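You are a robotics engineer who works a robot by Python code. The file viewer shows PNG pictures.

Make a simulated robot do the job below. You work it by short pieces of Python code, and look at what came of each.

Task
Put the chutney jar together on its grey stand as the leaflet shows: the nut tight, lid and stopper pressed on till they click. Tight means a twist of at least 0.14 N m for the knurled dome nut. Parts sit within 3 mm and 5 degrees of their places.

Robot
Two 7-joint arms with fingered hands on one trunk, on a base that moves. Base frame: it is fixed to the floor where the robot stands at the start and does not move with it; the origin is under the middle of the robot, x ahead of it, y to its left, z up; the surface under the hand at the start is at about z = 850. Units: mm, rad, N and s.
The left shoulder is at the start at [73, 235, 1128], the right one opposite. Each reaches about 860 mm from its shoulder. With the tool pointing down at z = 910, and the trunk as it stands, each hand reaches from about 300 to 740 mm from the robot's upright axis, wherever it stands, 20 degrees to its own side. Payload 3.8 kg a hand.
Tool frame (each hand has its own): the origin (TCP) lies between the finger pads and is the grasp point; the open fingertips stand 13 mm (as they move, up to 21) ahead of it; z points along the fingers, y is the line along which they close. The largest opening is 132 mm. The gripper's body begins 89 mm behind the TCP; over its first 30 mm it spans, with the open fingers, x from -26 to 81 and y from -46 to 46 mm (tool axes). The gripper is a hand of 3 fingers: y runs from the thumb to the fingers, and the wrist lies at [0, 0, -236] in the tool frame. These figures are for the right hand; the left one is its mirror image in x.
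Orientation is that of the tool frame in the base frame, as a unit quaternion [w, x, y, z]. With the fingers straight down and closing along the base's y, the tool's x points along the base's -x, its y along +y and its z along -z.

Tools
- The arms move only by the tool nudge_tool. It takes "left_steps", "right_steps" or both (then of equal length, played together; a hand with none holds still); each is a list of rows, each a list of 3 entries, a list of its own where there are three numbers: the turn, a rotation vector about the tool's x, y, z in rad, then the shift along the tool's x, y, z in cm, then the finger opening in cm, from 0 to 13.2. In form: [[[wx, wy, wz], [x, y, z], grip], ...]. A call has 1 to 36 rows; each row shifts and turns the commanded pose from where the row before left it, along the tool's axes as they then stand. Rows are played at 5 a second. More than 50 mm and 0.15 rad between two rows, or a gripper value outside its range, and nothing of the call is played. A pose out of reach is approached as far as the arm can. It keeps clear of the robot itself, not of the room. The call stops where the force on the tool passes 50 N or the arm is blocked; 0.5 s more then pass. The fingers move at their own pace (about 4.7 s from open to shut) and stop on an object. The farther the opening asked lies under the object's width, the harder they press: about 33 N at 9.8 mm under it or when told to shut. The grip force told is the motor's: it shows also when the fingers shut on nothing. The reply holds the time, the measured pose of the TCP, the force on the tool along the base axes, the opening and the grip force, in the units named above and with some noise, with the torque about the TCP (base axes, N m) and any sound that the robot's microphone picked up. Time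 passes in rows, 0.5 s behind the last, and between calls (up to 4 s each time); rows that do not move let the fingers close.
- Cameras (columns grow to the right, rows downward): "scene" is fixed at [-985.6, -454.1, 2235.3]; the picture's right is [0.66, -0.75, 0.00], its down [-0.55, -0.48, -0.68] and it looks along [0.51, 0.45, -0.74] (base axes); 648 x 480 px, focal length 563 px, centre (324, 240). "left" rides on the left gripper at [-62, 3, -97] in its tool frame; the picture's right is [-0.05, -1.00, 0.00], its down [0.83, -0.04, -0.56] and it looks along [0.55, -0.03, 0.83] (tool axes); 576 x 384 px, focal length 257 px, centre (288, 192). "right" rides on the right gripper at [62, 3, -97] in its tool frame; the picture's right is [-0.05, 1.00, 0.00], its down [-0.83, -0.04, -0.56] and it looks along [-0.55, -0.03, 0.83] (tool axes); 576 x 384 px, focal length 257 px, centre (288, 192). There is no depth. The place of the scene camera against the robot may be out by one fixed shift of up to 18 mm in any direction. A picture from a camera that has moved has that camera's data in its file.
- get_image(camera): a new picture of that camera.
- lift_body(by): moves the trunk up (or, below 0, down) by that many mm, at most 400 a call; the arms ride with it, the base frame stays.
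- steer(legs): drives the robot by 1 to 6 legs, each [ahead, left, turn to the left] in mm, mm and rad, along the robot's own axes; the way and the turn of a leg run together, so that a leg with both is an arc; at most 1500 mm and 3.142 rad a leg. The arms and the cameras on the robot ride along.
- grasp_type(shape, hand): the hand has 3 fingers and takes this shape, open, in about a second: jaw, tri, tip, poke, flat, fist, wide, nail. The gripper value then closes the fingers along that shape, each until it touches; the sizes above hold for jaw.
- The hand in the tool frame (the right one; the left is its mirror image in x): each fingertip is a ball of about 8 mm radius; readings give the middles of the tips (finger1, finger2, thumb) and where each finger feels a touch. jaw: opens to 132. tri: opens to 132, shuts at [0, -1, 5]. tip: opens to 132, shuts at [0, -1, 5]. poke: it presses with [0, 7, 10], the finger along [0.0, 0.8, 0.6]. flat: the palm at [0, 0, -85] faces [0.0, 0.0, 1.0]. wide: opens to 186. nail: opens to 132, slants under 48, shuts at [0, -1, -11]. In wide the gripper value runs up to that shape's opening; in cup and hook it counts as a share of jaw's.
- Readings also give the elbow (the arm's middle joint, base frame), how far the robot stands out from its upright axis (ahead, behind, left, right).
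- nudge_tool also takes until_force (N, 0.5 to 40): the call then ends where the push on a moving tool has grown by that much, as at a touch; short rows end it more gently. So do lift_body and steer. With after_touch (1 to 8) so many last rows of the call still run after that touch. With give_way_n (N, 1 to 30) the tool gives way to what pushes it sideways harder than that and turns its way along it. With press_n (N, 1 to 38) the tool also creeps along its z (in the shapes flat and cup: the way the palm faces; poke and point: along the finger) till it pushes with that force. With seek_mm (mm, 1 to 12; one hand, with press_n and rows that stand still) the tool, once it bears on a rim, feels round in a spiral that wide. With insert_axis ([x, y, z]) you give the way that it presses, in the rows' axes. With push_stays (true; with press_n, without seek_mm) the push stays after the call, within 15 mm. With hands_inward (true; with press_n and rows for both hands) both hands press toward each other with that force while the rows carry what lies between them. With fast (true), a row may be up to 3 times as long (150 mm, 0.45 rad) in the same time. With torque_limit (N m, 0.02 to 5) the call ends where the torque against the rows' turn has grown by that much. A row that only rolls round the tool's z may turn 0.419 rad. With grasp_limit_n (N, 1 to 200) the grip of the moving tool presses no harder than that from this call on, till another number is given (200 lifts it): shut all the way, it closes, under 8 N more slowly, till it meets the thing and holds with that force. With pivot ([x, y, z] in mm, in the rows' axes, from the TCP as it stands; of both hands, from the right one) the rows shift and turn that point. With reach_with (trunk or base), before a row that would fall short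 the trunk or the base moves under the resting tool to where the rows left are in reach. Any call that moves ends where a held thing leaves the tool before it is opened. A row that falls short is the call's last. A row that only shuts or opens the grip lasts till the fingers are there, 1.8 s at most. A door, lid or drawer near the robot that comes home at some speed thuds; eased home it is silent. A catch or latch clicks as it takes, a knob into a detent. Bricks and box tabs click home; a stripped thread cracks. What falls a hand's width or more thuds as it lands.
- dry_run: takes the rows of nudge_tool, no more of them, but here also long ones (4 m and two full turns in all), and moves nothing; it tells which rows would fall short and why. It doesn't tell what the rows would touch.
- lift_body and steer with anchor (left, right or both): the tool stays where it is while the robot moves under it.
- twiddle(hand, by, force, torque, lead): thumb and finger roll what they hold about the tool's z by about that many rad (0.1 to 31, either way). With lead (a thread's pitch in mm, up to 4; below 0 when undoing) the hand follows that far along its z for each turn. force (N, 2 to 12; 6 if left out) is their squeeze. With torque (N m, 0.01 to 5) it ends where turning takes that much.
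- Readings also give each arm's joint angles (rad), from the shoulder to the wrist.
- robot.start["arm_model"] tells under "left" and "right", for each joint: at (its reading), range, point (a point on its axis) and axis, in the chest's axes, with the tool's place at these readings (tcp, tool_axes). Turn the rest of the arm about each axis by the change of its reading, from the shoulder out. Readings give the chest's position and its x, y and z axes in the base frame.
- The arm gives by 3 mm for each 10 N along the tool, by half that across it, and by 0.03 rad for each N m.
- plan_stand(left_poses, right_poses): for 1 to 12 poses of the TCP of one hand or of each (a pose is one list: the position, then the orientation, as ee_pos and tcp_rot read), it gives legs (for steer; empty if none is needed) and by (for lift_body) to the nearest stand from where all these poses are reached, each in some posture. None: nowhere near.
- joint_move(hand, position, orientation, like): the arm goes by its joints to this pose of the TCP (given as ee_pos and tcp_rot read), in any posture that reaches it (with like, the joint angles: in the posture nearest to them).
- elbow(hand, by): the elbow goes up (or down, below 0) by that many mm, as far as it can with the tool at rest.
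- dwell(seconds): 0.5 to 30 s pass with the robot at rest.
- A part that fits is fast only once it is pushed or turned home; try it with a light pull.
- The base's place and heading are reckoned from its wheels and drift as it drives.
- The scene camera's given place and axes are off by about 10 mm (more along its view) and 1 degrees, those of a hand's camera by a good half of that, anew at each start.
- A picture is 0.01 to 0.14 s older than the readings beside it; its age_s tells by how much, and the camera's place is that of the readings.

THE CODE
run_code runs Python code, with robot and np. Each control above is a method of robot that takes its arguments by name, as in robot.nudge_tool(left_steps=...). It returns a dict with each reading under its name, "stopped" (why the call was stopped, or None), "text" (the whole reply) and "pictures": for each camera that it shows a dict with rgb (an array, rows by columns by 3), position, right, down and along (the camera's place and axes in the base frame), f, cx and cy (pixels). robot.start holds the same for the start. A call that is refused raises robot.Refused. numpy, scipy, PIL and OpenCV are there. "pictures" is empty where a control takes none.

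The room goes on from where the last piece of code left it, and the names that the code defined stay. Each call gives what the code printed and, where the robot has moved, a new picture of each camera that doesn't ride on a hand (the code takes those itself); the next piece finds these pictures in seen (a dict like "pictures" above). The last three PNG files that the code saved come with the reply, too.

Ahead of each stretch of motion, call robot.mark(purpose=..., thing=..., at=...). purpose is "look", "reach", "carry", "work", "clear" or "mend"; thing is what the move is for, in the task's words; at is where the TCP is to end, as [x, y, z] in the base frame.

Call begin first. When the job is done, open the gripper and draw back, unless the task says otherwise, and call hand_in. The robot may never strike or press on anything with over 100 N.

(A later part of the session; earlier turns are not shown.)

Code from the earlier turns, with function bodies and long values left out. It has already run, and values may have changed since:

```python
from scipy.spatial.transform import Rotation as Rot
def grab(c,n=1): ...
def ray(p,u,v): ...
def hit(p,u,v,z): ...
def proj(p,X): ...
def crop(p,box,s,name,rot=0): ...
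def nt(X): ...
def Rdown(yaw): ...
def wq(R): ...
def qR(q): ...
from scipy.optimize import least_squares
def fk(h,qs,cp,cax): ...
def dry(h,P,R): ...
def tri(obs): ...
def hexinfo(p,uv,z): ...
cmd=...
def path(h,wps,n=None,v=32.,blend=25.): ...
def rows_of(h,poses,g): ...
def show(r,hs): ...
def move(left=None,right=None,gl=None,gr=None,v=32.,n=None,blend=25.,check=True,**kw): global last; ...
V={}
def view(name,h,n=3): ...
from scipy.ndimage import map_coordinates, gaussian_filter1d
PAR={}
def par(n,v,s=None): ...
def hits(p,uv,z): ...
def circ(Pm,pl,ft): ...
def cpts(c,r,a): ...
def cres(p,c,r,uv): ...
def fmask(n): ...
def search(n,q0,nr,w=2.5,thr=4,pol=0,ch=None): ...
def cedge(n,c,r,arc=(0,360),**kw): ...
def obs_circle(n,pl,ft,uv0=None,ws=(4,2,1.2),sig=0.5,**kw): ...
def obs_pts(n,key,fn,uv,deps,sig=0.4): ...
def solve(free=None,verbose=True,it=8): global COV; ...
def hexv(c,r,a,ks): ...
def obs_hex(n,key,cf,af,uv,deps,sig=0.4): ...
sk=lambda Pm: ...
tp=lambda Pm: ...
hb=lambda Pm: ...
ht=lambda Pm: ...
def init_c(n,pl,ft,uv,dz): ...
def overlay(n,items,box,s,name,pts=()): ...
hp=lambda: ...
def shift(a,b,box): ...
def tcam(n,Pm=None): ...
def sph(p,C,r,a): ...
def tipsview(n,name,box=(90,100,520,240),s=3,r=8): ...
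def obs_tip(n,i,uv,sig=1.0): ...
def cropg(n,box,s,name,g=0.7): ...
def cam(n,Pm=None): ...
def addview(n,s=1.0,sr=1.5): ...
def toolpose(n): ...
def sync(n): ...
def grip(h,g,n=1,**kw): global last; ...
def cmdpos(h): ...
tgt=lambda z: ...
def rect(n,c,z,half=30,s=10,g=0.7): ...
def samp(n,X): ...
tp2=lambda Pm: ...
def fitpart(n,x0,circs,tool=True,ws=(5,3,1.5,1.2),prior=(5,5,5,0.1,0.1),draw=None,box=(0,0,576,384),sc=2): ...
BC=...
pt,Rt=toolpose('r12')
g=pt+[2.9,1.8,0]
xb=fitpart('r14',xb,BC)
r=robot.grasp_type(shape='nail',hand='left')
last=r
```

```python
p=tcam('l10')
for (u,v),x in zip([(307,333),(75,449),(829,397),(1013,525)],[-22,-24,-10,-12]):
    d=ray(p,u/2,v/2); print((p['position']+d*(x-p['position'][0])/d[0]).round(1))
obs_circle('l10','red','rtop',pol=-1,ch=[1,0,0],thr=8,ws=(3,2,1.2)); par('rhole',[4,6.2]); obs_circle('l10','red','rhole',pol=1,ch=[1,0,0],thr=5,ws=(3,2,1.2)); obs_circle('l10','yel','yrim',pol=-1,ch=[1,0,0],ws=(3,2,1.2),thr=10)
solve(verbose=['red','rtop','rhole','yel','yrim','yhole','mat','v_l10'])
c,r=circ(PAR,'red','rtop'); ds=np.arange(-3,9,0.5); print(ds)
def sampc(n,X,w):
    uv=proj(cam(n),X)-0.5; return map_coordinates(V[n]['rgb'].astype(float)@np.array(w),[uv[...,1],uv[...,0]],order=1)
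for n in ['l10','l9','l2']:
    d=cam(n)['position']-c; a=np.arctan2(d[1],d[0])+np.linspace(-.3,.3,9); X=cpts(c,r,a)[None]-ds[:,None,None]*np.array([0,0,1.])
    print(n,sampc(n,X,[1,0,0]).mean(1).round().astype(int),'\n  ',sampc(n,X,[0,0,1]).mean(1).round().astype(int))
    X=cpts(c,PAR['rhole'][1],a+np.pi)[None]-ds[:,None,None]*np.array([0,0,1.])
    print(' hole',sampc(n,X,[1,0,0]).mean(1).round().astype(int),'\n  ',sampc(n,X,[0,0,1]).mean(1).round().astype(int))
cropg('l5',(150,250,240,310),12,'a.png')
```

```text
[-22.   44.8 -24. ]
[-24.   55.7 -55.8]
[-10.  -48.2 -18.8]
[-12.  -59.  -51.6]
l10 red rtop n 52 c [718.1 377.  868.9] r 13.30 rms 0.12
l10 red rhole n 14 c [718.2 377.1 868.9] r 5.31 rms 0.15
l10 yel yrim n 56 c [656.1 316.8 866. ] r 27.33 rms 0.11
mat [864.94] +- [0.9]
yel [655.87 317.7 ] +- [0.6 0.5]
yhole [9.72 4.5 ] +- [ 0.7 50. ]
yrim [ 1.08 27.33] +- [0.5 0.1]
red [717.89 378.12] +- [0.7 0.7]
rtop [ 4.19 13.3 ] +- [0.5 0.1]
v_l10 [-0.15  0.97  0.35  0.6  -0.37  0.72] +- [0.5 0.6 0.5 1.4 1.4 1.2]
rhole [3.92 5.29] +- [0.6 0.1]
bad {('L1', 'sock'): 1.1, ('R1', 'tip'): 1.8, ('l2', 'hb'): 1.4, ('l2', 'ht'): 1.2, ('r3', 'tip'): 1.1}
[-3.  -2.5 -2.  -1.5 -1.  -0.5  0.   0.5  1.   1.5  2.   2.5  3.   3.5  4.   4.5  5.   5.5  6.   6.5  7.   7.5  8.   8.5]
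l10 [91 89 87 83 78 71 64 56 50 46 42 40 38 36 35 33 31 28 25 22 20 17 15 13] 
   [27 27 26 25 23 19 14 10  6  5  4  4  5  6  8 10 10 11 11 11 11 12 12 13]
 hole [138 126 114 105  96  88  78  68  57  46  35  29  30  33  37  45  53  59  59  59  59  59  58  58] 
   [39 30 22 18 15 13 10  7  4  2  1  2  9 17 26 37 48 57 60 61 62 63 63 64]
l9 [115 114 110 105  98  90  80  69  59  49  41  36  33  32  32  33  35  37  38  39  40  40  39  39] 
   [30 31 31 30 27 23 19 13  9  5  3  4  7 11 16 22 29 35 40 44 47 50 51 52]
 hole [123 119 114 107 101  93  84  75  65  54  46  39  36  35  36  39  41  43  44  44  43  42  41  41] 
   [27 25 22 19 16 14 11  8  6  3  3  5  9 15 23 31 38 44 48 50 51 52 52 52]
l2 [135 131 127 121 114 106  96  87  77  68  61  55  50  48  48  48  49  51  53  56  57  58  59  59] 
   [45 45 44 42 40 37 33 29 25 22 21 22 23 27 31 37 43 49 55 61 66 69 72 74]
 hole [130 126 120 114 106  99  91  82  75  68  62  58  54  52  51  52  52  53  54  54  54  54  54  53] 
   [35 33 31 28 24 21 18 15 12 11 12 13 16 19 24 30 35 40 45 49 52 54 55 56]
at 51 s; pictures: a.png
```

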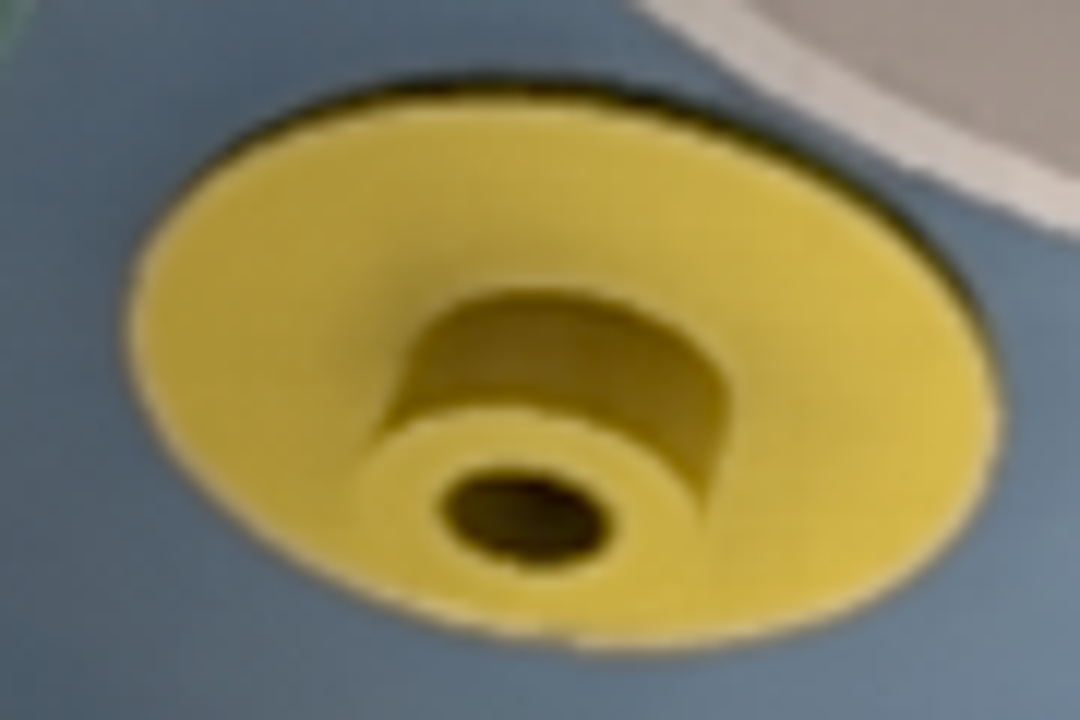

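```python
pt,Rt=toolpose('l10'); print(pt,cmdpos('left'))
r=robot.grasp_type(shape='tip',hand='left'); last=r; show(r,['left'])
```

```text
[717.00707743 380.83763441 919.09425295] [717.34669177 379.37044961 919.23333333]
t 51.8 stopped None
  left pos [717.5, 380.0, 919.4] cmd [717.8 379.  920. ] rot [-0.002, 0.245, 0.97, -0.001] F [0.6, 0.7, -0.1] T [-0.02, -0.02, -0.04] w 128.7 gf 0.0
    tips [[-12.1, 73.5, 4.2], [11.2, 73.0, 6.1], [-0.5, -72.3, 4.8]] elbow [432.4, 475.1, 1145.8] t=600 q [1.651, 1.321, -1.164, 1.365, -1.491, 1.59, -1.634]
at 52 s; pictures: scene
```

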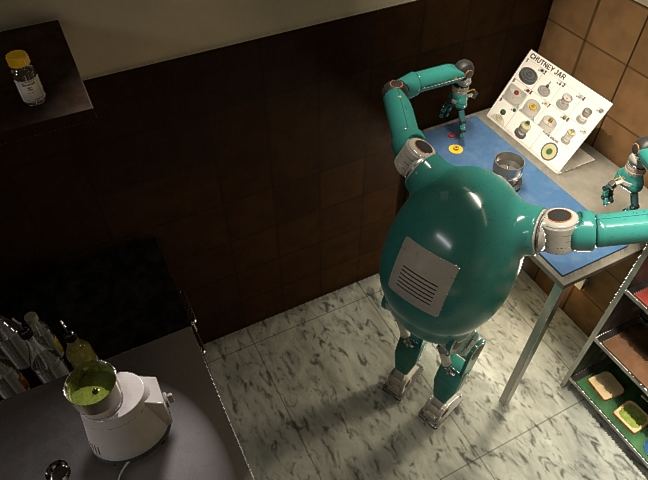

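```python
cmd['left']['p']=np.array([717.2,380.3,919.2])
move(left=[([717.2,376.9,884],None)],n=16,gl=3.2)
view('l11','left'); addview('l11')
obs_circle('l11','red','rtop',pol=-1,ch=[1,0,0],thr=5,ws=(4,2,1.2)); obs_circle('l11','yel','yrim',pol=-1,ch=[1,0,0],ws=(3,2,1.2),thr=10)
solve(verbose=['red','mat','v_l11'])
pt,Rt=toolpose('l11'); print(pt,cmdpos('left'),Rt.inv().apply(circ(PAR,'red','rtop')[0]-pt))
overlay('l11',[('red','rtop'),('yel','yrim')],(130,80,480,320),3,'a.png')
```

```text
t 55.2 stopped None
  left pos [716.6, 376.7, 885.2] cmd [717.2 376.9 884. ] rot [-0.002, 0.245, 0.97, -0.001] F [0.1, 0.5, 0.9] T [0.0, -0.01, 0.0] w 29.9 gf 0.1
    tips [[-11.8, 24.4, 5.7], [11.8, 24.1, 5.7], [0.0, -24.5, 5.1]] elbow [437.5, 478.1, 1133.6] t=605 q [1.597, 1.299, -1.175, 1.367, -1.513, 1.527, -1.628]
  > left joints allow a turn about the tool's z of: [1.222, -4.538]
l11 cam [774.4 351.7 981.2] mount [-62.4   5.2 -96.2]
l11 red rtop n 51 c [717.7 378.  869.1] r 13.11 rms 0.23
l11 yel yrim n 43 c [656.1 318.  866. ] r 27.35 rms 0.09
mat [864.86] +- [0.9]
red [717.81 378.18] +- [0.6 0.6]
v_l11 [ 0.39 -0.09  0.72  0.32 -0.33 -1.31] +- [0.5 0.5 0.5 1.4 1.4 1.2]
bad {('L1', 'sock'): 1.1, ('R1', 'tip'): 1.8, ('l2', 'hb'): 1.4, ('l2', 'ht'): 1.2, ('r3', 'tip'): 1.1}
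[718.19140767 378.4914318  885.29838921] [716.83126236 375.64600617 884.5       ] [ 0.08884288 -0.41958482 16.2375544 ]
at 55 s; pictures: scene, a.png
```

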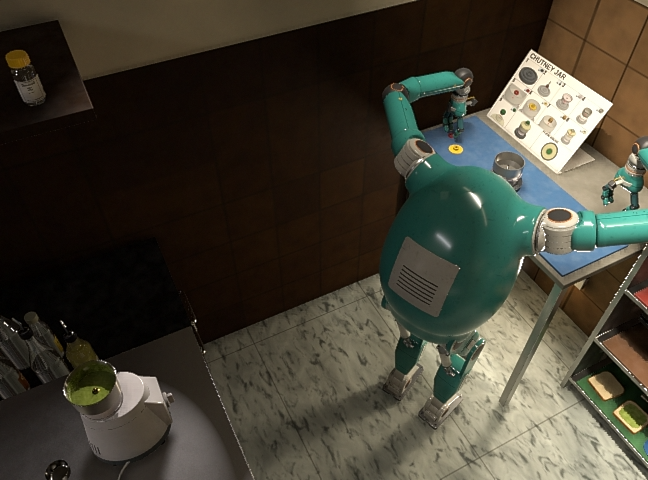

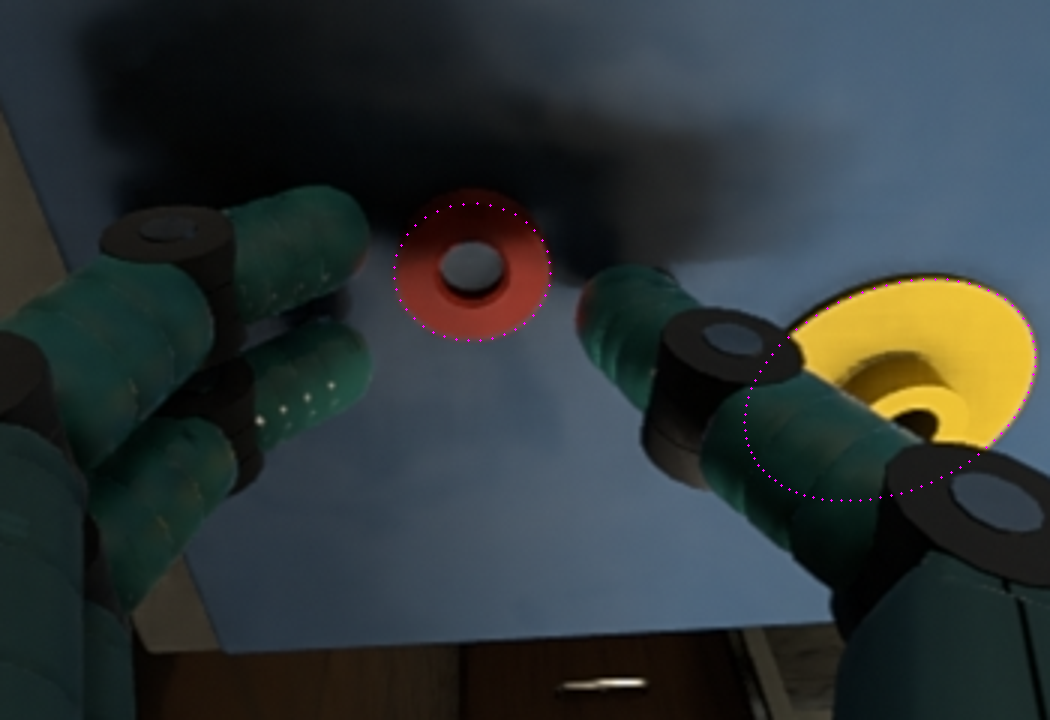

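```python
def raw(h,rows,**kw):
    global last
    r=robot.nudge_tool(**{h+'_steps':rows},**kw); last=r; cmd[h]['g']=rows[-1][2]; cmd[h]['p']=cmdpos(h); show(r,[h]); return r
Z=[0,0,0]
raw('left',[[Z,[0,-0.12,0.35],3.2],[Z,[0,0,0.2],3.2],[Z,[0,0,0.15],3.2],[Z,[0,0,0.12],3.2],[Z,[0,0,0.12],3.2],[Z,[0,0,0.1],3.2]],until_force=1.5)
raw('left',[[Z,Z,0]]*3,press_n=2,grasp_limit_n=6)
view('l12','left'); addview('l12')
cropg('l12',(170,110,410,270),5,'a.png',0.6)
```

```text
t 57.0 stopped stopped in row 6 (left hand): the force on the tool changed by as much as was asked; the commanded pose now lies on the row's line, as far along as the tool got
  left pos [716.3, 374.8, 875.9] cmd [716.5 374.6 877.2] rot [-0.002, 0.245, 0.97, 0.0] F [-0.4, 0.2, -0.6] T [0.03, 0.01, 0.02] w 29.9 gf 0.1
    tips [[-11.8, 24.4, 5.7], [11.8, 24.1, 5.7], [0.0, -24.5, 5.1]] elbow [437.4, 478.1, 1131.4] t=605 q [1.583, 1.295, -1.176, 1.375, -1.518, 1.511, -1.62]
  > left joints allow a turn about the tool's z of: [1.396, -4.538]
  > stopped in row 6 (left hand): the force on the tool changed by as much as was asked; the commanded pose now lies on the row's line, as far along as the tool got
t 58.5 stopped None
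  left pos [716.2, 374.8, 876.2] cmd [716.9 374.7 876. ] rot [-0.002, 0.245, 0.969, -0.001] F [-0.5, 0.3, 3.4] T [-0.02, -0.01, -0.02] w 14.0 gf 5.1
    tips [[-12.2, 15.0, 4.9], [12.0, 16.1, 6.0], [0.9, -14.6, 3.0]] elbow [437.4, 478.1, 1131.4] t=605 q [1.583, 1.295, -1.176, 1.375, -1.518, 1.511, -1.62]
  > left_mean force: [0.07, 0.32, 2.41]
  > left_touch: [[-8.3, 12.7, 9.2], [9.3, 12.2, 9.6], [-1.1, -10.0, 8.8]]
  > right_mean force: [0.33, -0.03, 0.11]
  > left joints allow a turn about the tool's z of: [1.396, -4.538]
l12 cam [774.2 348.3 974.6] mount [-63.3   4.  -98.6]
at 59 s; pictures: scene, a.png
```

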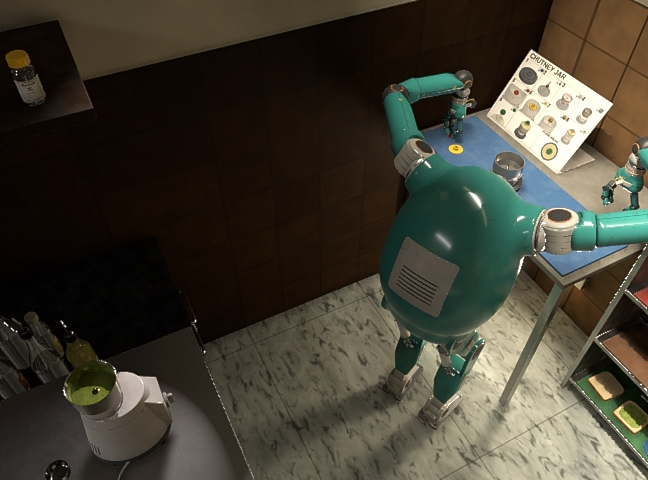

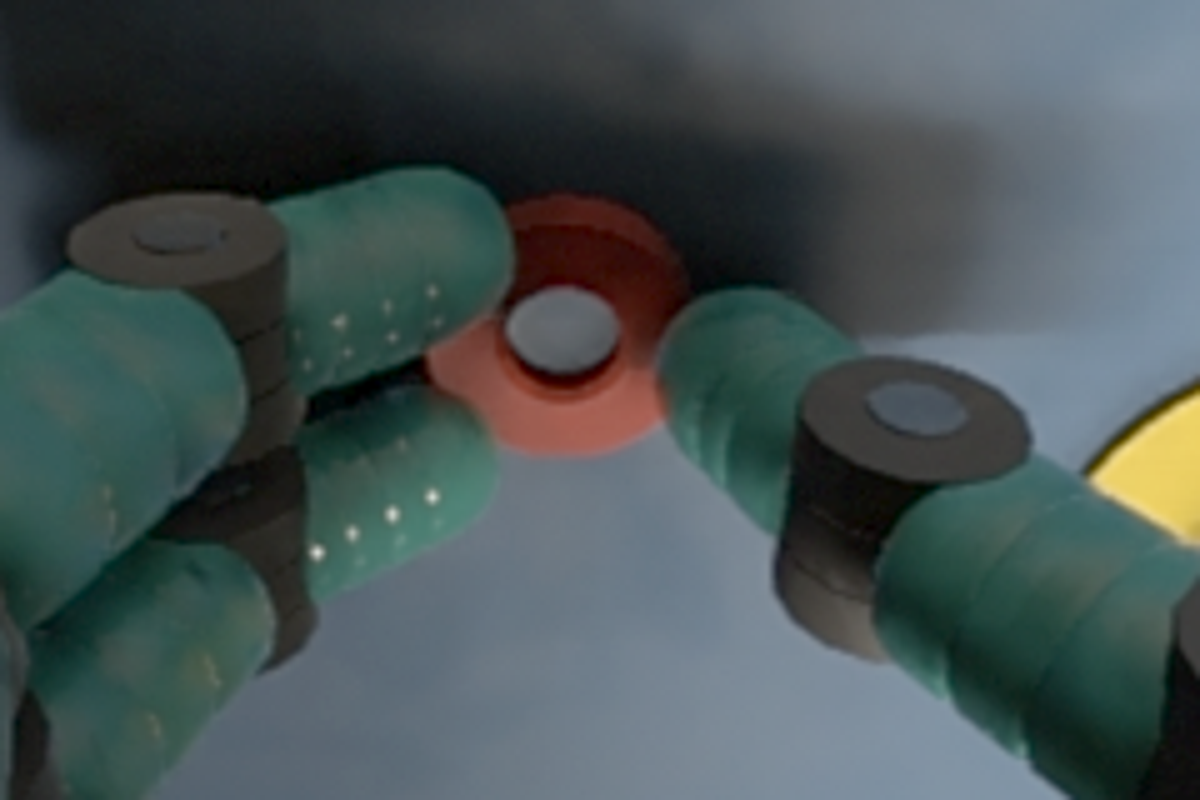

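```python
robot.mark(purpose="carry",thing="red washer",at=[603,79,940])
RC=[(4,13.3,dict(pol=-1,ch=[1,0,-1],thr=3)),(4,6.2,dict(pol=1,ch=[1,0,0],thr=3))]
raw('left',[[Z,[0,0,-0.2],0],[Z,[0,0,-0.3],0],[Z,[0,0,-0.4],0]])
view('l13','left'); addview('l13')
cropg('l13',(170,110,410,270),5,'a.png',0.6)
```

```text
t 59.4 stopped None
  left pos [716.3, 374.9, 886.4] cmd [716.4 374.8 886.2] rot [-0.002, 0.245, 0.969, -0.001] F [0.1, 0.2, -1.4] T [0.0, -0.01, -0.02] w 9.7 gf 6.2
    tips [[-12.2, 13.1, 5.5], [12.1, 11.9, 5.3], [0.2, -10.6, 3.9]] elbow [435.3, 476.7, 1134.6] t=603 q [1.597, 1.302, -1.169, 1.379, -1.513, 1.529, -1.618]
  > left_touch: [[-6.6, 10.8, 13.4], [6.8, 10.1, 12.7], [-3.4, -11.5, 13.2]]
  > left joints allow a turn about the tool's z of: [1.396, -4.538]
l13 cam [771.9 348.9 983.9] mount [-60.9   3.3 -97.7]
at 59 s; pictures: scene, a.png
```

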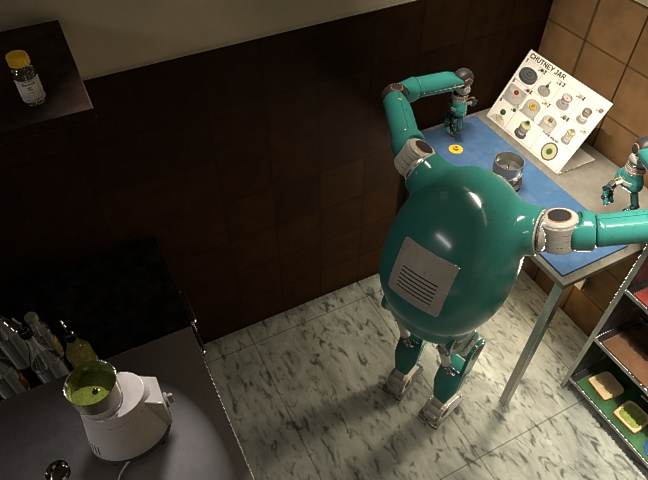

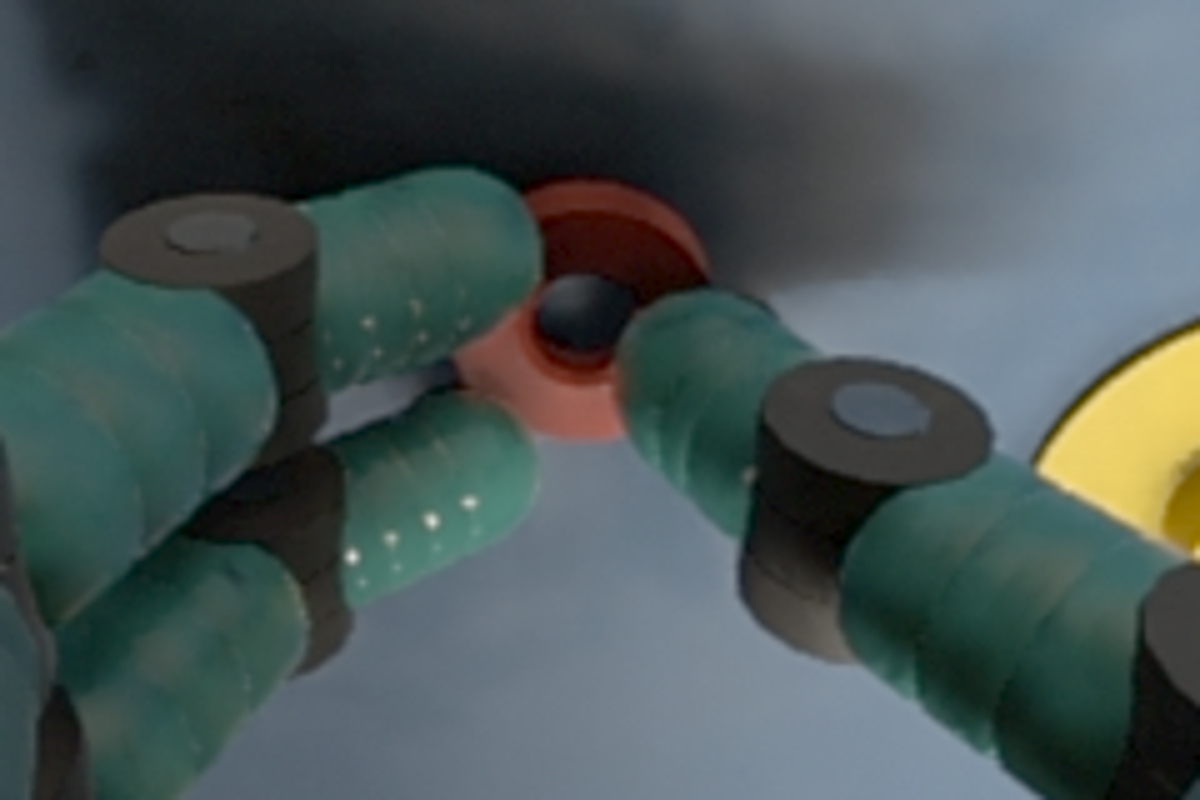

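```python
RC=[(4,13.3,dict(pol=-1,ch=[1,0,-1],thr=3,arcs=[(-35,25),(72,100)])),(4,13.3,dict(pol=1,ch=[1,0,0],thr=2,arcs=[(170,240)])),(0,13.3,dict(pol=-1,ch=[1,0,-1],thr=3,arcs=[(160,235)])),(4,6.3,dict(pol=1,ch=[1,0,0],thr=3,arcs=[(-40,70)]))]
xr=fitpart('l13',[0,-1,16,0,0],RC,ws=(4,2,1.2),draw='a.png',box=(230,120,350,220),sc=8)
xr0=fitpart('l12',[0,1,12,0,0],RC,ws=(4,2,1.2))
r=robot.dwell(seconds=0.5); last=r; show(r,['left'])
view('l14','left'); addview('l14'); xr=fitpart('l14',xr,RC,ws=(4,2,1.2),draw='b.png',box=(230,120,350,220),sc=8)
```

```text
fit l13 [-2.92 -1.52 11.43] tilt deg [16.  -4.3] sd [1.04 0.22 1.8  0.04 0.04] [(4, 0.1), (6, -0.16), (8, 0.3), (7, -0.14)]
fit l12 [-1.2   0.83 11.84] tilt deg [15.6 -3. ] sd [0.93 0.17 1.53 0.04 0.04] [(5, 0.1), (4, -0.12), (8, 0.22), (9, -0.07)]
t 59.9 stopped None
  left pos [716.3, 375.1, 886.2] cmd [716.4 374.8 886.2] rot [-0.002, 0.245, 0.97, -0.001] F [0.2, 0.6, 0.0] T [0.02, 0.02, 0.02] w 9.8 gf 6.4
    tips [[-12.7, 13.7, 4.3], [12.1, 11.9, 5.3], [0.2, -10.6, 3.9]] elbow [435.3, 476.7, 1134.6] t=603 q [1.597, 1.302, -1.171, 1.379, -1.513, 1.529, -1.618]
  > left_mean force: [-0.05, -0.03, 0.08]
  > left_touch: [[-6.9, 11.0, 13.1], [6.5, 9.8, 13.1], [-2.9, -12.1, 13.6]]
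  > right_mean force: [-0.42, 0.06, -0.32]
l14 cam [772.  349.  983.7] mount [-61.1   3.2 -97.7]
fit l14 [-3.3  -1.58 10.72] tilt deg [16.4 -5.1] sd [0.98 0.21 1.71 0.03 0.04] [(4, 0.07), (6, -0.04), (8, 0.19), (7, -0.1)]
at 60 s; pictures: scene, a.png, b.png
```

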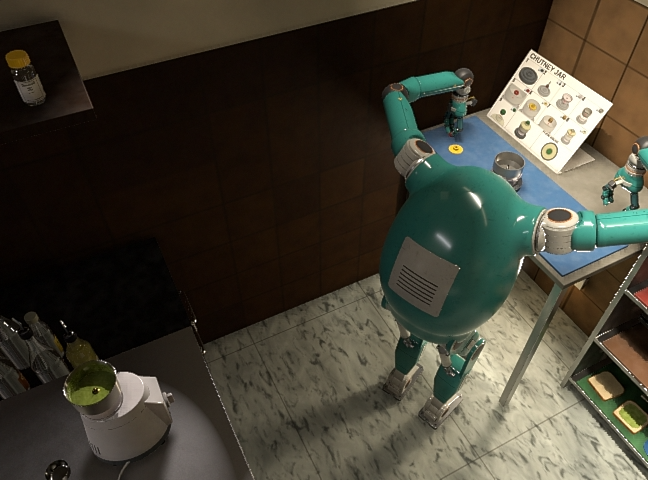

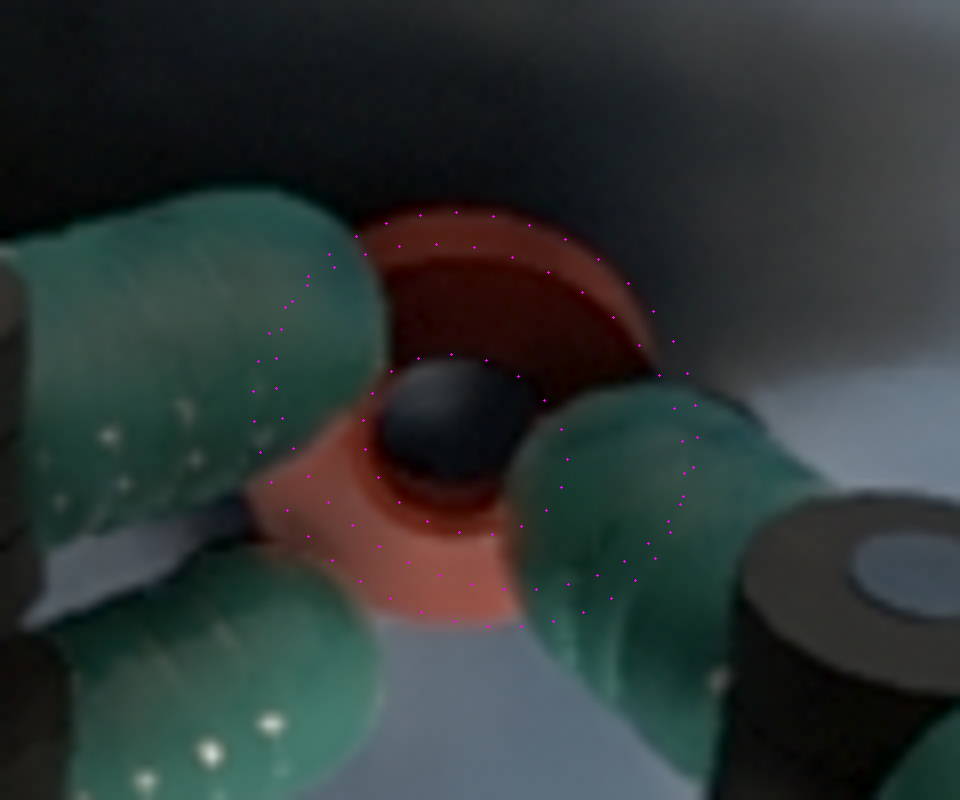

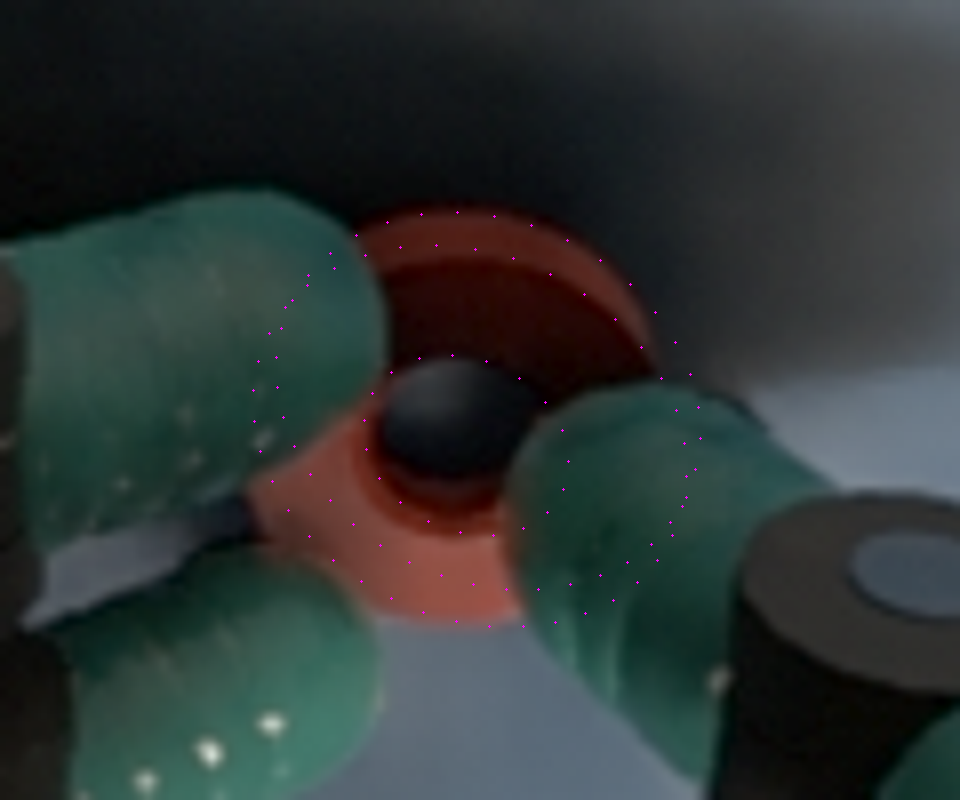

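```python
def fitman(n,x0,sets,prior=(5,5,1.5,0.1,0.1),tool=True):
    p=tcam(n) if tool else cam(n); x0=np.array(x0,float); sg=-1 if tool else 1
    def f(x):
        Rm=Rot.from_rotvec([x[3],x[4],0]).inv(); pp=dict(p); pp['position']=Rm.apply(p['position']-x[:3])
        for k in ['right','down','along']: pp[k]=Rm.apply(p[k])
        return np.concatenate([cres(pp,np.array([0,0,sg*h]),r,np.array(uv,float))/0.5 for h,r,uv in sets]+[(x-x0)/np.array(prior)])
    s=least_squares(f,x0,loss='soft_l1'); print('man',s.x[:3].round(2),np.degrees(s.x[3:]).round(1),'sd',np.sqrt(np.diag(np.linalg.inv(s.jac.T@s.jac))).round(2),s.fun.round(1)); return s.x
o=[230,120]
RS=[(4,13.3,np.array([(400,262),(450,257),(520,266),(580,292),(630,335),(243,490),(258,532),(385,615),(450,626),(520,617)])/8+o),(0,13.3,np.array([(370,228),(420,211),(460,207),(520,215),(580,243),(625,287)])/8+o),(4,6.4,np.array([(352,440),(370,490),(410,523),(460,535),(500,528)])/8+o)]
xr=fitman('l14',[0,-1,16,0,0],RS)
move(left=[([712,368,960],None),([670,240,998],None),([604.6,82,996],None),([604.6,82,972],None)],v=26,blend=22)
view('l15','left'); addview('l15')
overlay('l15',[('stand','srim'),('spin2','tip')],(0,0,576,384),2,'a.png'); cropg('l15',(230,120,350,220),8,'b.png')
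```

```text
man [-3.04 -0.07 11.11] [ 3.3 -5.4] sd [0.93 0.18 1.56 0.04 0.03] [-1.4 -1.2 -0.9 -1.  -1.4 -0.   1.8  1.   1.   0.1  0.5  2.   2.6  2.7  1.8 -0.2 -1.3 -1.5 -0.8 -0.2 -0.2 -0.6  0.2 -3.3  0.6 -1. ]
t 63.7 stopped None
  left pos [606.0, 79.6, 972.6] cmd [604.6  82.  972. ] rot [-0.002, 0.245, 0.97, -0.001] F [-0.3, 0.4, 0.6] T [-0.02, 0.02, 0.0] w 9.7 gf 5.6
    tips [[-12.7, 13.7, 4.3], [12.1, 11.9, 5.3], [0.2, -10.6, 3.9]] elbow [513.9, 359.4, 1161.0] t=522 q [1.892, 0.913, -1.136, 1.834, -1.422, 1.703, -0.707]
  > left_touch: [[-6.4, 11.4, 13.2], [7.1, 9.6, 13.2], [-2.6, -12.0, 12.6]]
  > left joints allow a turn about the tool's z of: [2.269, -3.665]
l15 cam [ 663.2   54.5 1069.6] mount [-61.9   4.8 -97.2]
at 64 s; pictures: scene, a.png, b.png
```

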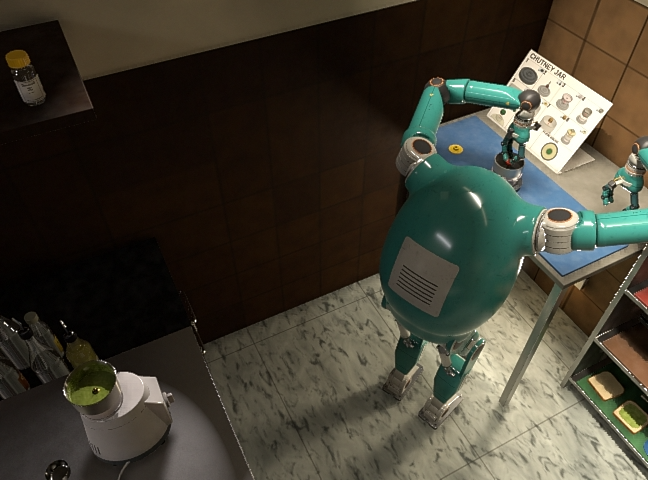

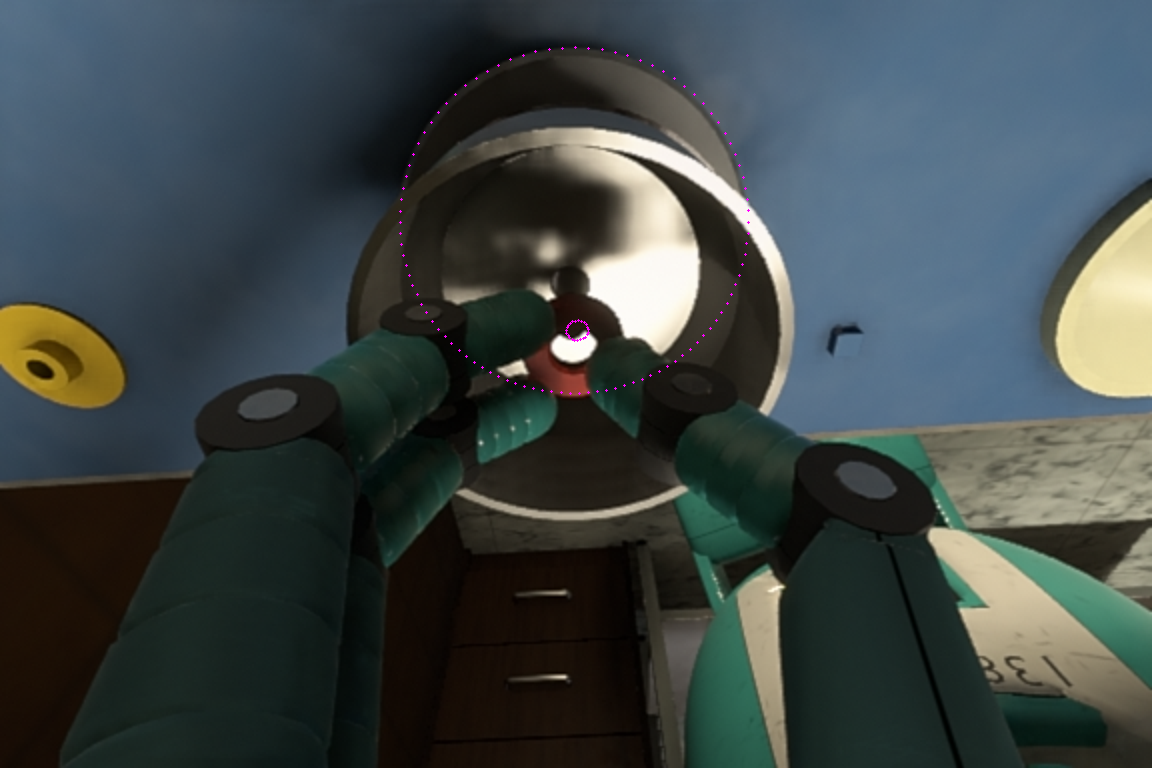

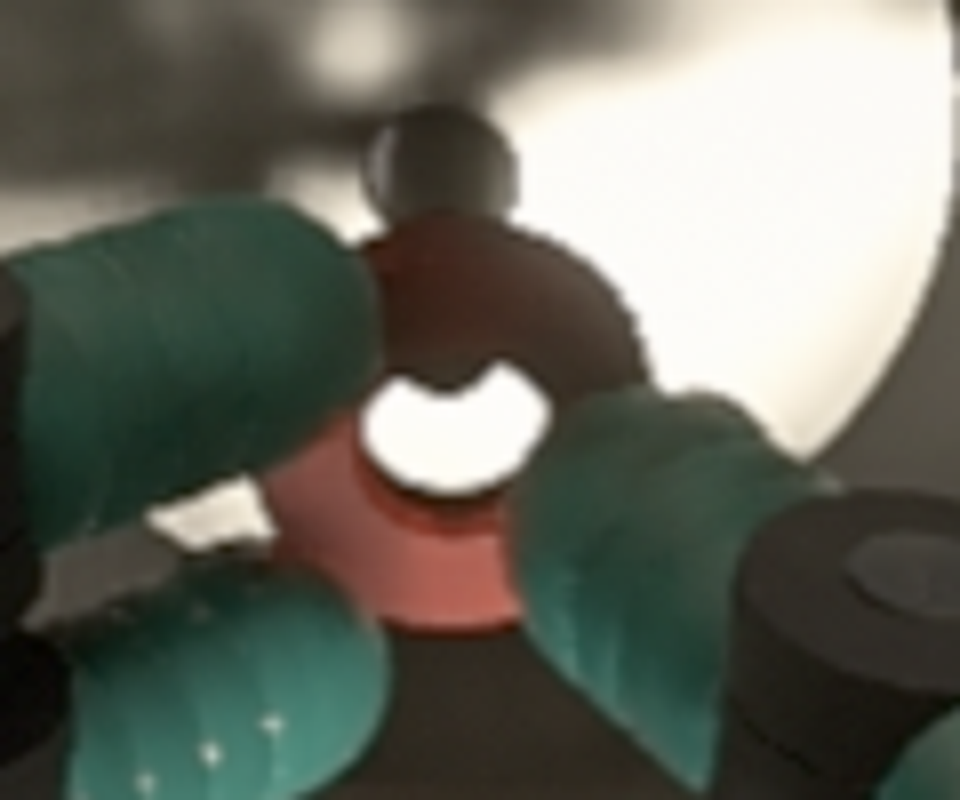

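```python
BC2=[(52.8,52.7,dict(pol=-1,ch=[1,0,0],thr=5,arcs=[(-75,-20),(15,50),(115,262)])),(53.1,49.6,dict(pol=1,thr=3,arcs=[(-40,40),(115,262)])),(0.9,41.7,dict(pol=-1,thr=3,arcs=[(120,270)]))]
xb2=fitpart('l15',[0,0,60,0,0],BC2,draw='a.png')
obs_circle('l15','stand','srim',pol=-1,ch=[1,0,-1],ws=(3,2,1.2),thr=2,arc=(-100,45)); obs_circle('l15','yel','yrim',pol=-1,ch=[1,0,0],ws=(4,2,1.2))
obs_circle('r14','stand','srim',pol=-1,ch=[1,0,-1],ws=(3,2,1.2),thr=2,arc=(90,225))
solve(verbose=['stand','spin2','v_l15','v_r14'])
pt,Rt=toolpose('l15'); print(pt,cmdpos('left'),'bowl',pt+Rt.apply(xb2[:3]),'tip in tool',Rt.inv().apply(tp2(PAR)[0]-pt))
p14,R14=toolpose('r14'); print('bowl from right',p14+R14.apply(xb[:3]))
overlay('l15',[('spin2','tip')],(250,130,320,200),14,'b.png')
```

```text
fit l15 [ 1.69  0.47 59.88] tilt deg [ 0.1 -0.2] sd [0.12 0.11 0.14 0.   0.  ] [(39, 0.16), (49, -0.09), (29, 0.05)]
l15 stand srim n 79 c [604.6  81.9 881.2] r 64.92 rms 0.23
l15 yel yrim n 58 c [656.  318.6 865.9] r 27.35 rms 0.13
r14 stand srim n 64 c [604.7  81.5 881.2] r 64.96 rms 0.14
stand [604.31  81.17] +- [0.4 0.4]
spin2 [604.3   81.24 885.55] +- [0.4 0.4 0.9]
v_r14 [-0.38 -0.35  0.07 -0.15  0.13 -0.07] +- [0.4 0.4 0.5 1.4 1.5 1.5]
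v_l15 [-0.3  -0.65  0.16 -0.53  0.02 -0.55] +- [0.5 0.4 0.5 1.2 1.4 0.8]
bad {('L1', 'sock'): 1.1, ('R1', 'tip'): 1.8, ('l2', 'hb'): 1.4, ('l2', 'ht'): 1.2, ('r3', 'tip'): 1.0}
[606.48056639  80.62522829 972.99511326] [606.81919463  81.34267726 972.5       ] bowl [604.94820211  81.80439421 913.1203345 ] tip in tool [ 2.1072084  -0.42421539 27.63160691]
bowl from right [605.7548294   81.94888531 913.14232812]
at 64 s; pictures: scene, a.png, b.png
```

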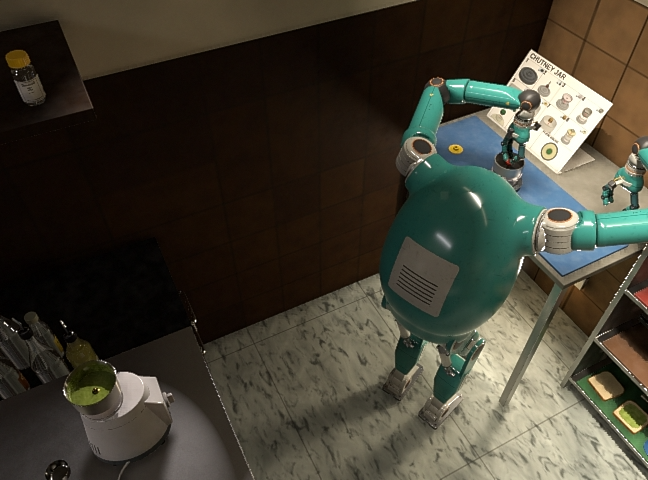

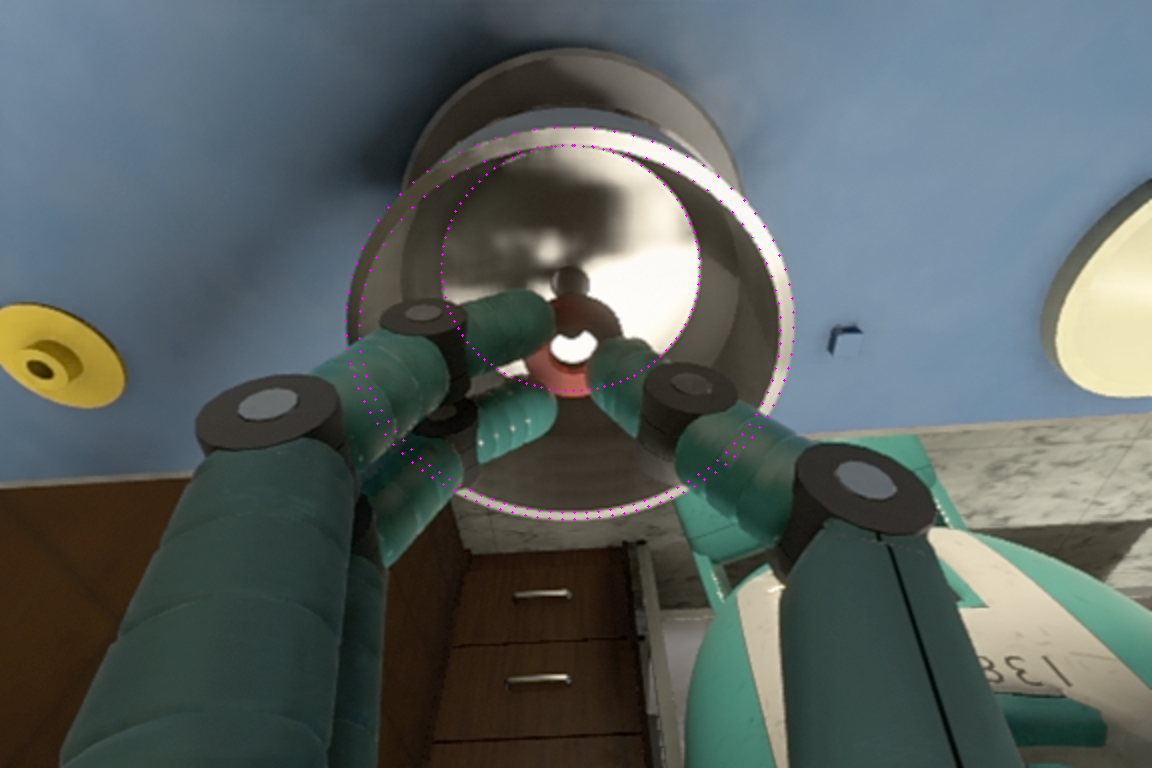

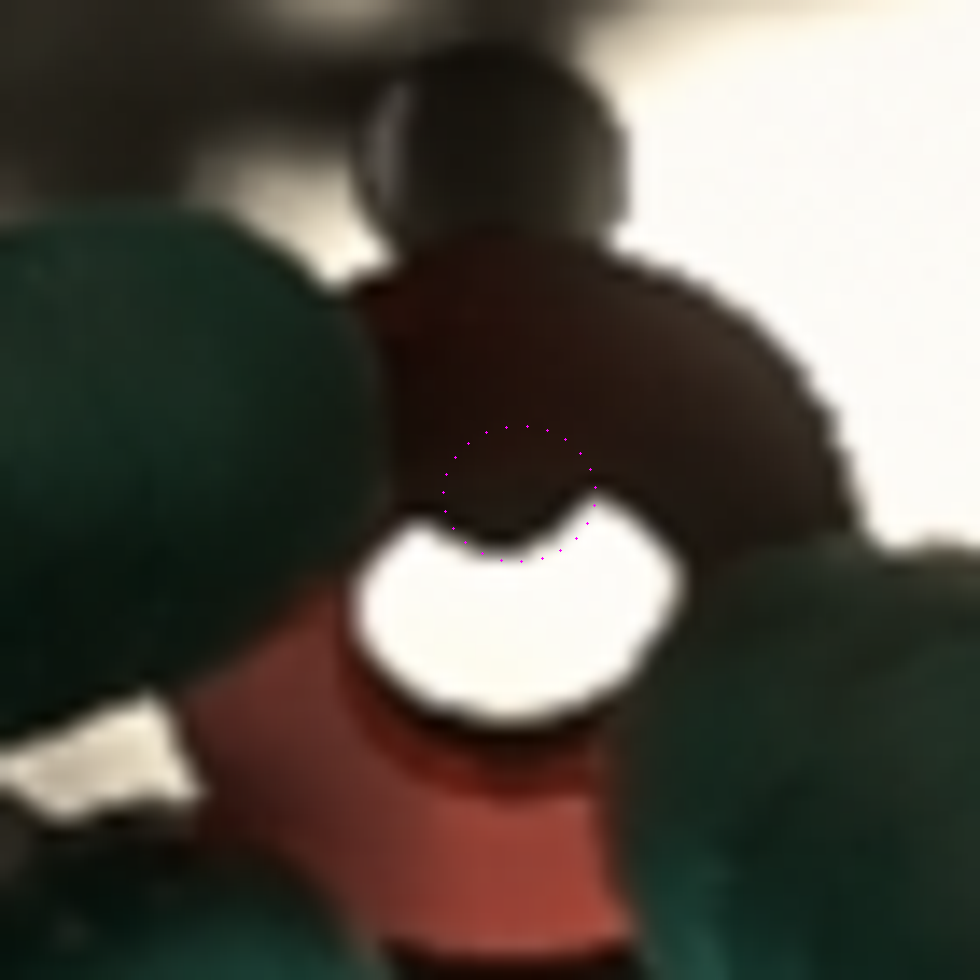

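```python
raw('left',[[Z,[0.12,0.02,0.4],0],[Z,[0.1,0.01,0.4],0],[Z,[0,0,0.35],0]])
view('l16','left'); addview('l16')
xb3=fitpart('l16',xb2+[-2,0,-11,0,0],BC2)
cropg('l16',(250,130,320,200),14,'a.png',0.6)
```

```text
t 64.7 stopped None
  left pos [606.1, 81.7, 960.7] cmd [604.8  82.7 960.8] rot [-0.002, 0.245, 0.969, 0.0] F [0.1, -0.1, 0.1] T [0.02, 0.02, 0.01] w 9.7 gf 6.2
    tips [[-12.7, 13.7, 4.3], [12.1, 11.9, 5.3], [0.2, -10.6, 3.9]] elbow [515.5, 362.8, 1159.8] t=526 q [1.869, 0.918, -1.145, 1.854, -1.443, 1.686, -0.703]
  > left_touch: [[-6.9, 10.9, 12.9], [7.0, 9.9, 13.6], [-2.7, -12.2, 12.9]]
  > left joints allow a turn about the tool's z of: [2.269, -3.665]
l16 cam [ 661.5   56.3 1058.2] mount [-60.4   3.9 -97.7]
fit l16 [-0.96 -0.3  47.96] tilt deg [ 0.  -0.3] sd [0.08 0.08 0.1  0.   0.  ] [(42, 0.03), (51, -0.1), (32, 0.17)]
at 65 s; pictures: scene, a.png
```

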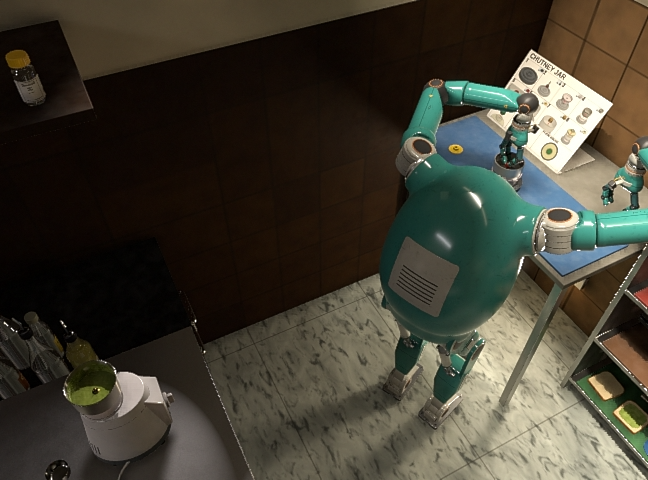

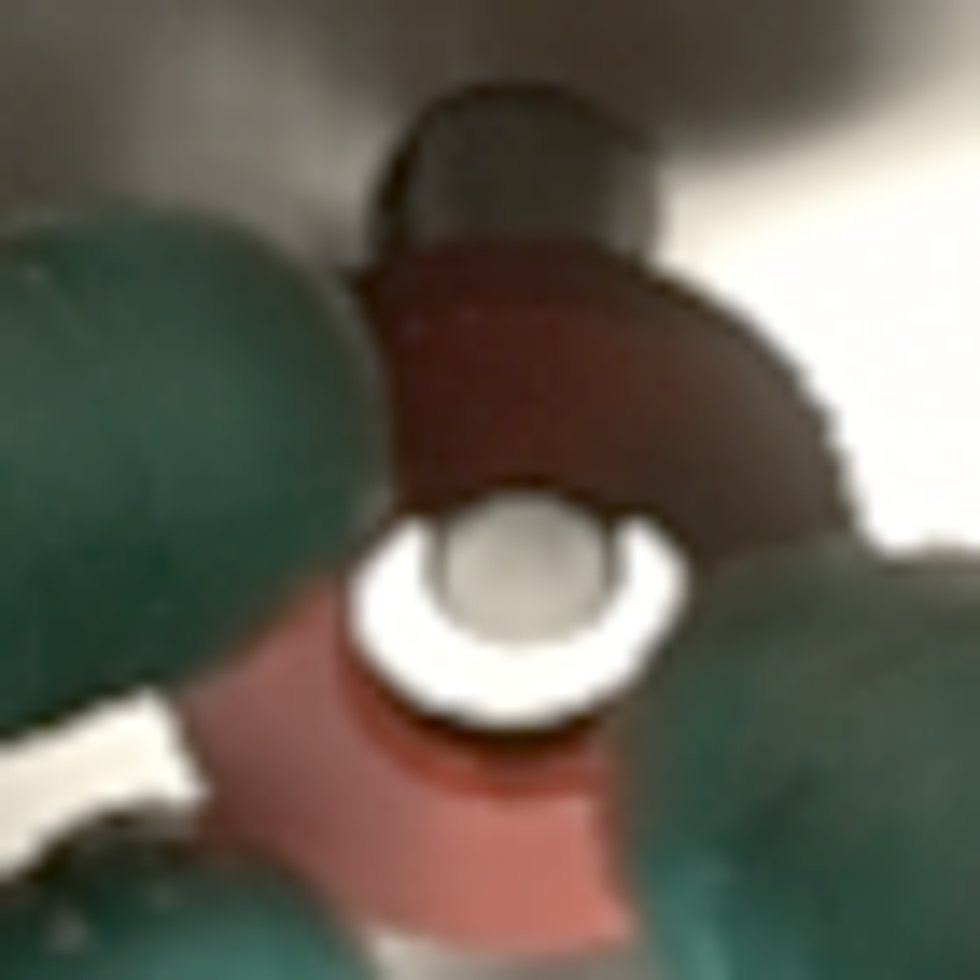

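```python
r=raw('left',[[Z,[0,0,0.3],0],[Z,[0,0,0.25],0],[Z,[0,0,0.2],0]],until_force=1.5)
view('l17','left'); addview('l17'); cropg('l17',(250,130,320,200),10,'a.png',0.6)
xb3=fitpart('l17',xb3+[0,0,-7,0,0],BC2)
if xb3[2]<42.5:
    raw('left',[[Z,Z,2.4]])
    view('l18','left'); addview('l18'); cropg('l18',(210,90,370,230),7,'b.png',0.6)
```

```text
t 65.6 stopped None
  left pos [605.2, 82.8, 952.1] cmd [604.8  82.7 953.5] rot [-0.002, 0.245, 0.97, -0.001] F [0.1, 1.2, 0.2] T [-0.01, 0.03, -0.02] w 9.7 gf 6.1
    tips [[-12.7, 13.7, 4.3], [12.1, 11.9, 5.3], [0.2, -10.6, 3.9]] elbow [516.7, 363.3, 1153.4] t=527 q [1.855, 0.916, -1.152, 1.857, -1.456, 1.676, -0.703]
  > left_touch: [[-6.8, 10.9, 13.3], [7.4, 10.2, 12.3], [-2.8, -11.9, 13.5]]
  > left joints allow a turn about the tool's z of: [2.269, -3.665]
l17 cam [ 661.5   56.7 1050.9] mount [-61.6   3.5 -99. ]
fit l17 [-0.87 -0.83 40.23] tilt deg [-0.1 -0.4] sd [0.09 0.09 0.1  0.   0.  ] [(40, 0.06), (51, -0.08), (26, 0.07)]
t 66.6 stopped None
  left pos [605.3, 82.7, 952.3] cmd [605.3  83.  952.8] rot [-0.002, 0.245, 0.97, -0.001] F [0.6, -0.3, 0.6] T [0.01, -0.03, 0.01] w 23.3 gf 0.0
    tips [[-11.2, 19.7, 5.1], [11.7, 20.1, 4.5], [0.5, -20.9, 3.8]] elbow [516.7, 363.3, 1153.4] t=527 q [1.855, 0.916, -1.15, 1.857, -1.456, 1.676, -0.703]
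  > left_mean force: [0.01, -0.2, -0.12]
  > right_mean force: [0.04, 0.0, 0.12]
  > left joints allow a turn about the tool's z of: [2.269, -3.665]
l18 cam [ 661.4   56.7 1051.2] mount [-61.4   3.5 -99.1]
at 67 s; pictures: scene, a.png, b.png
```

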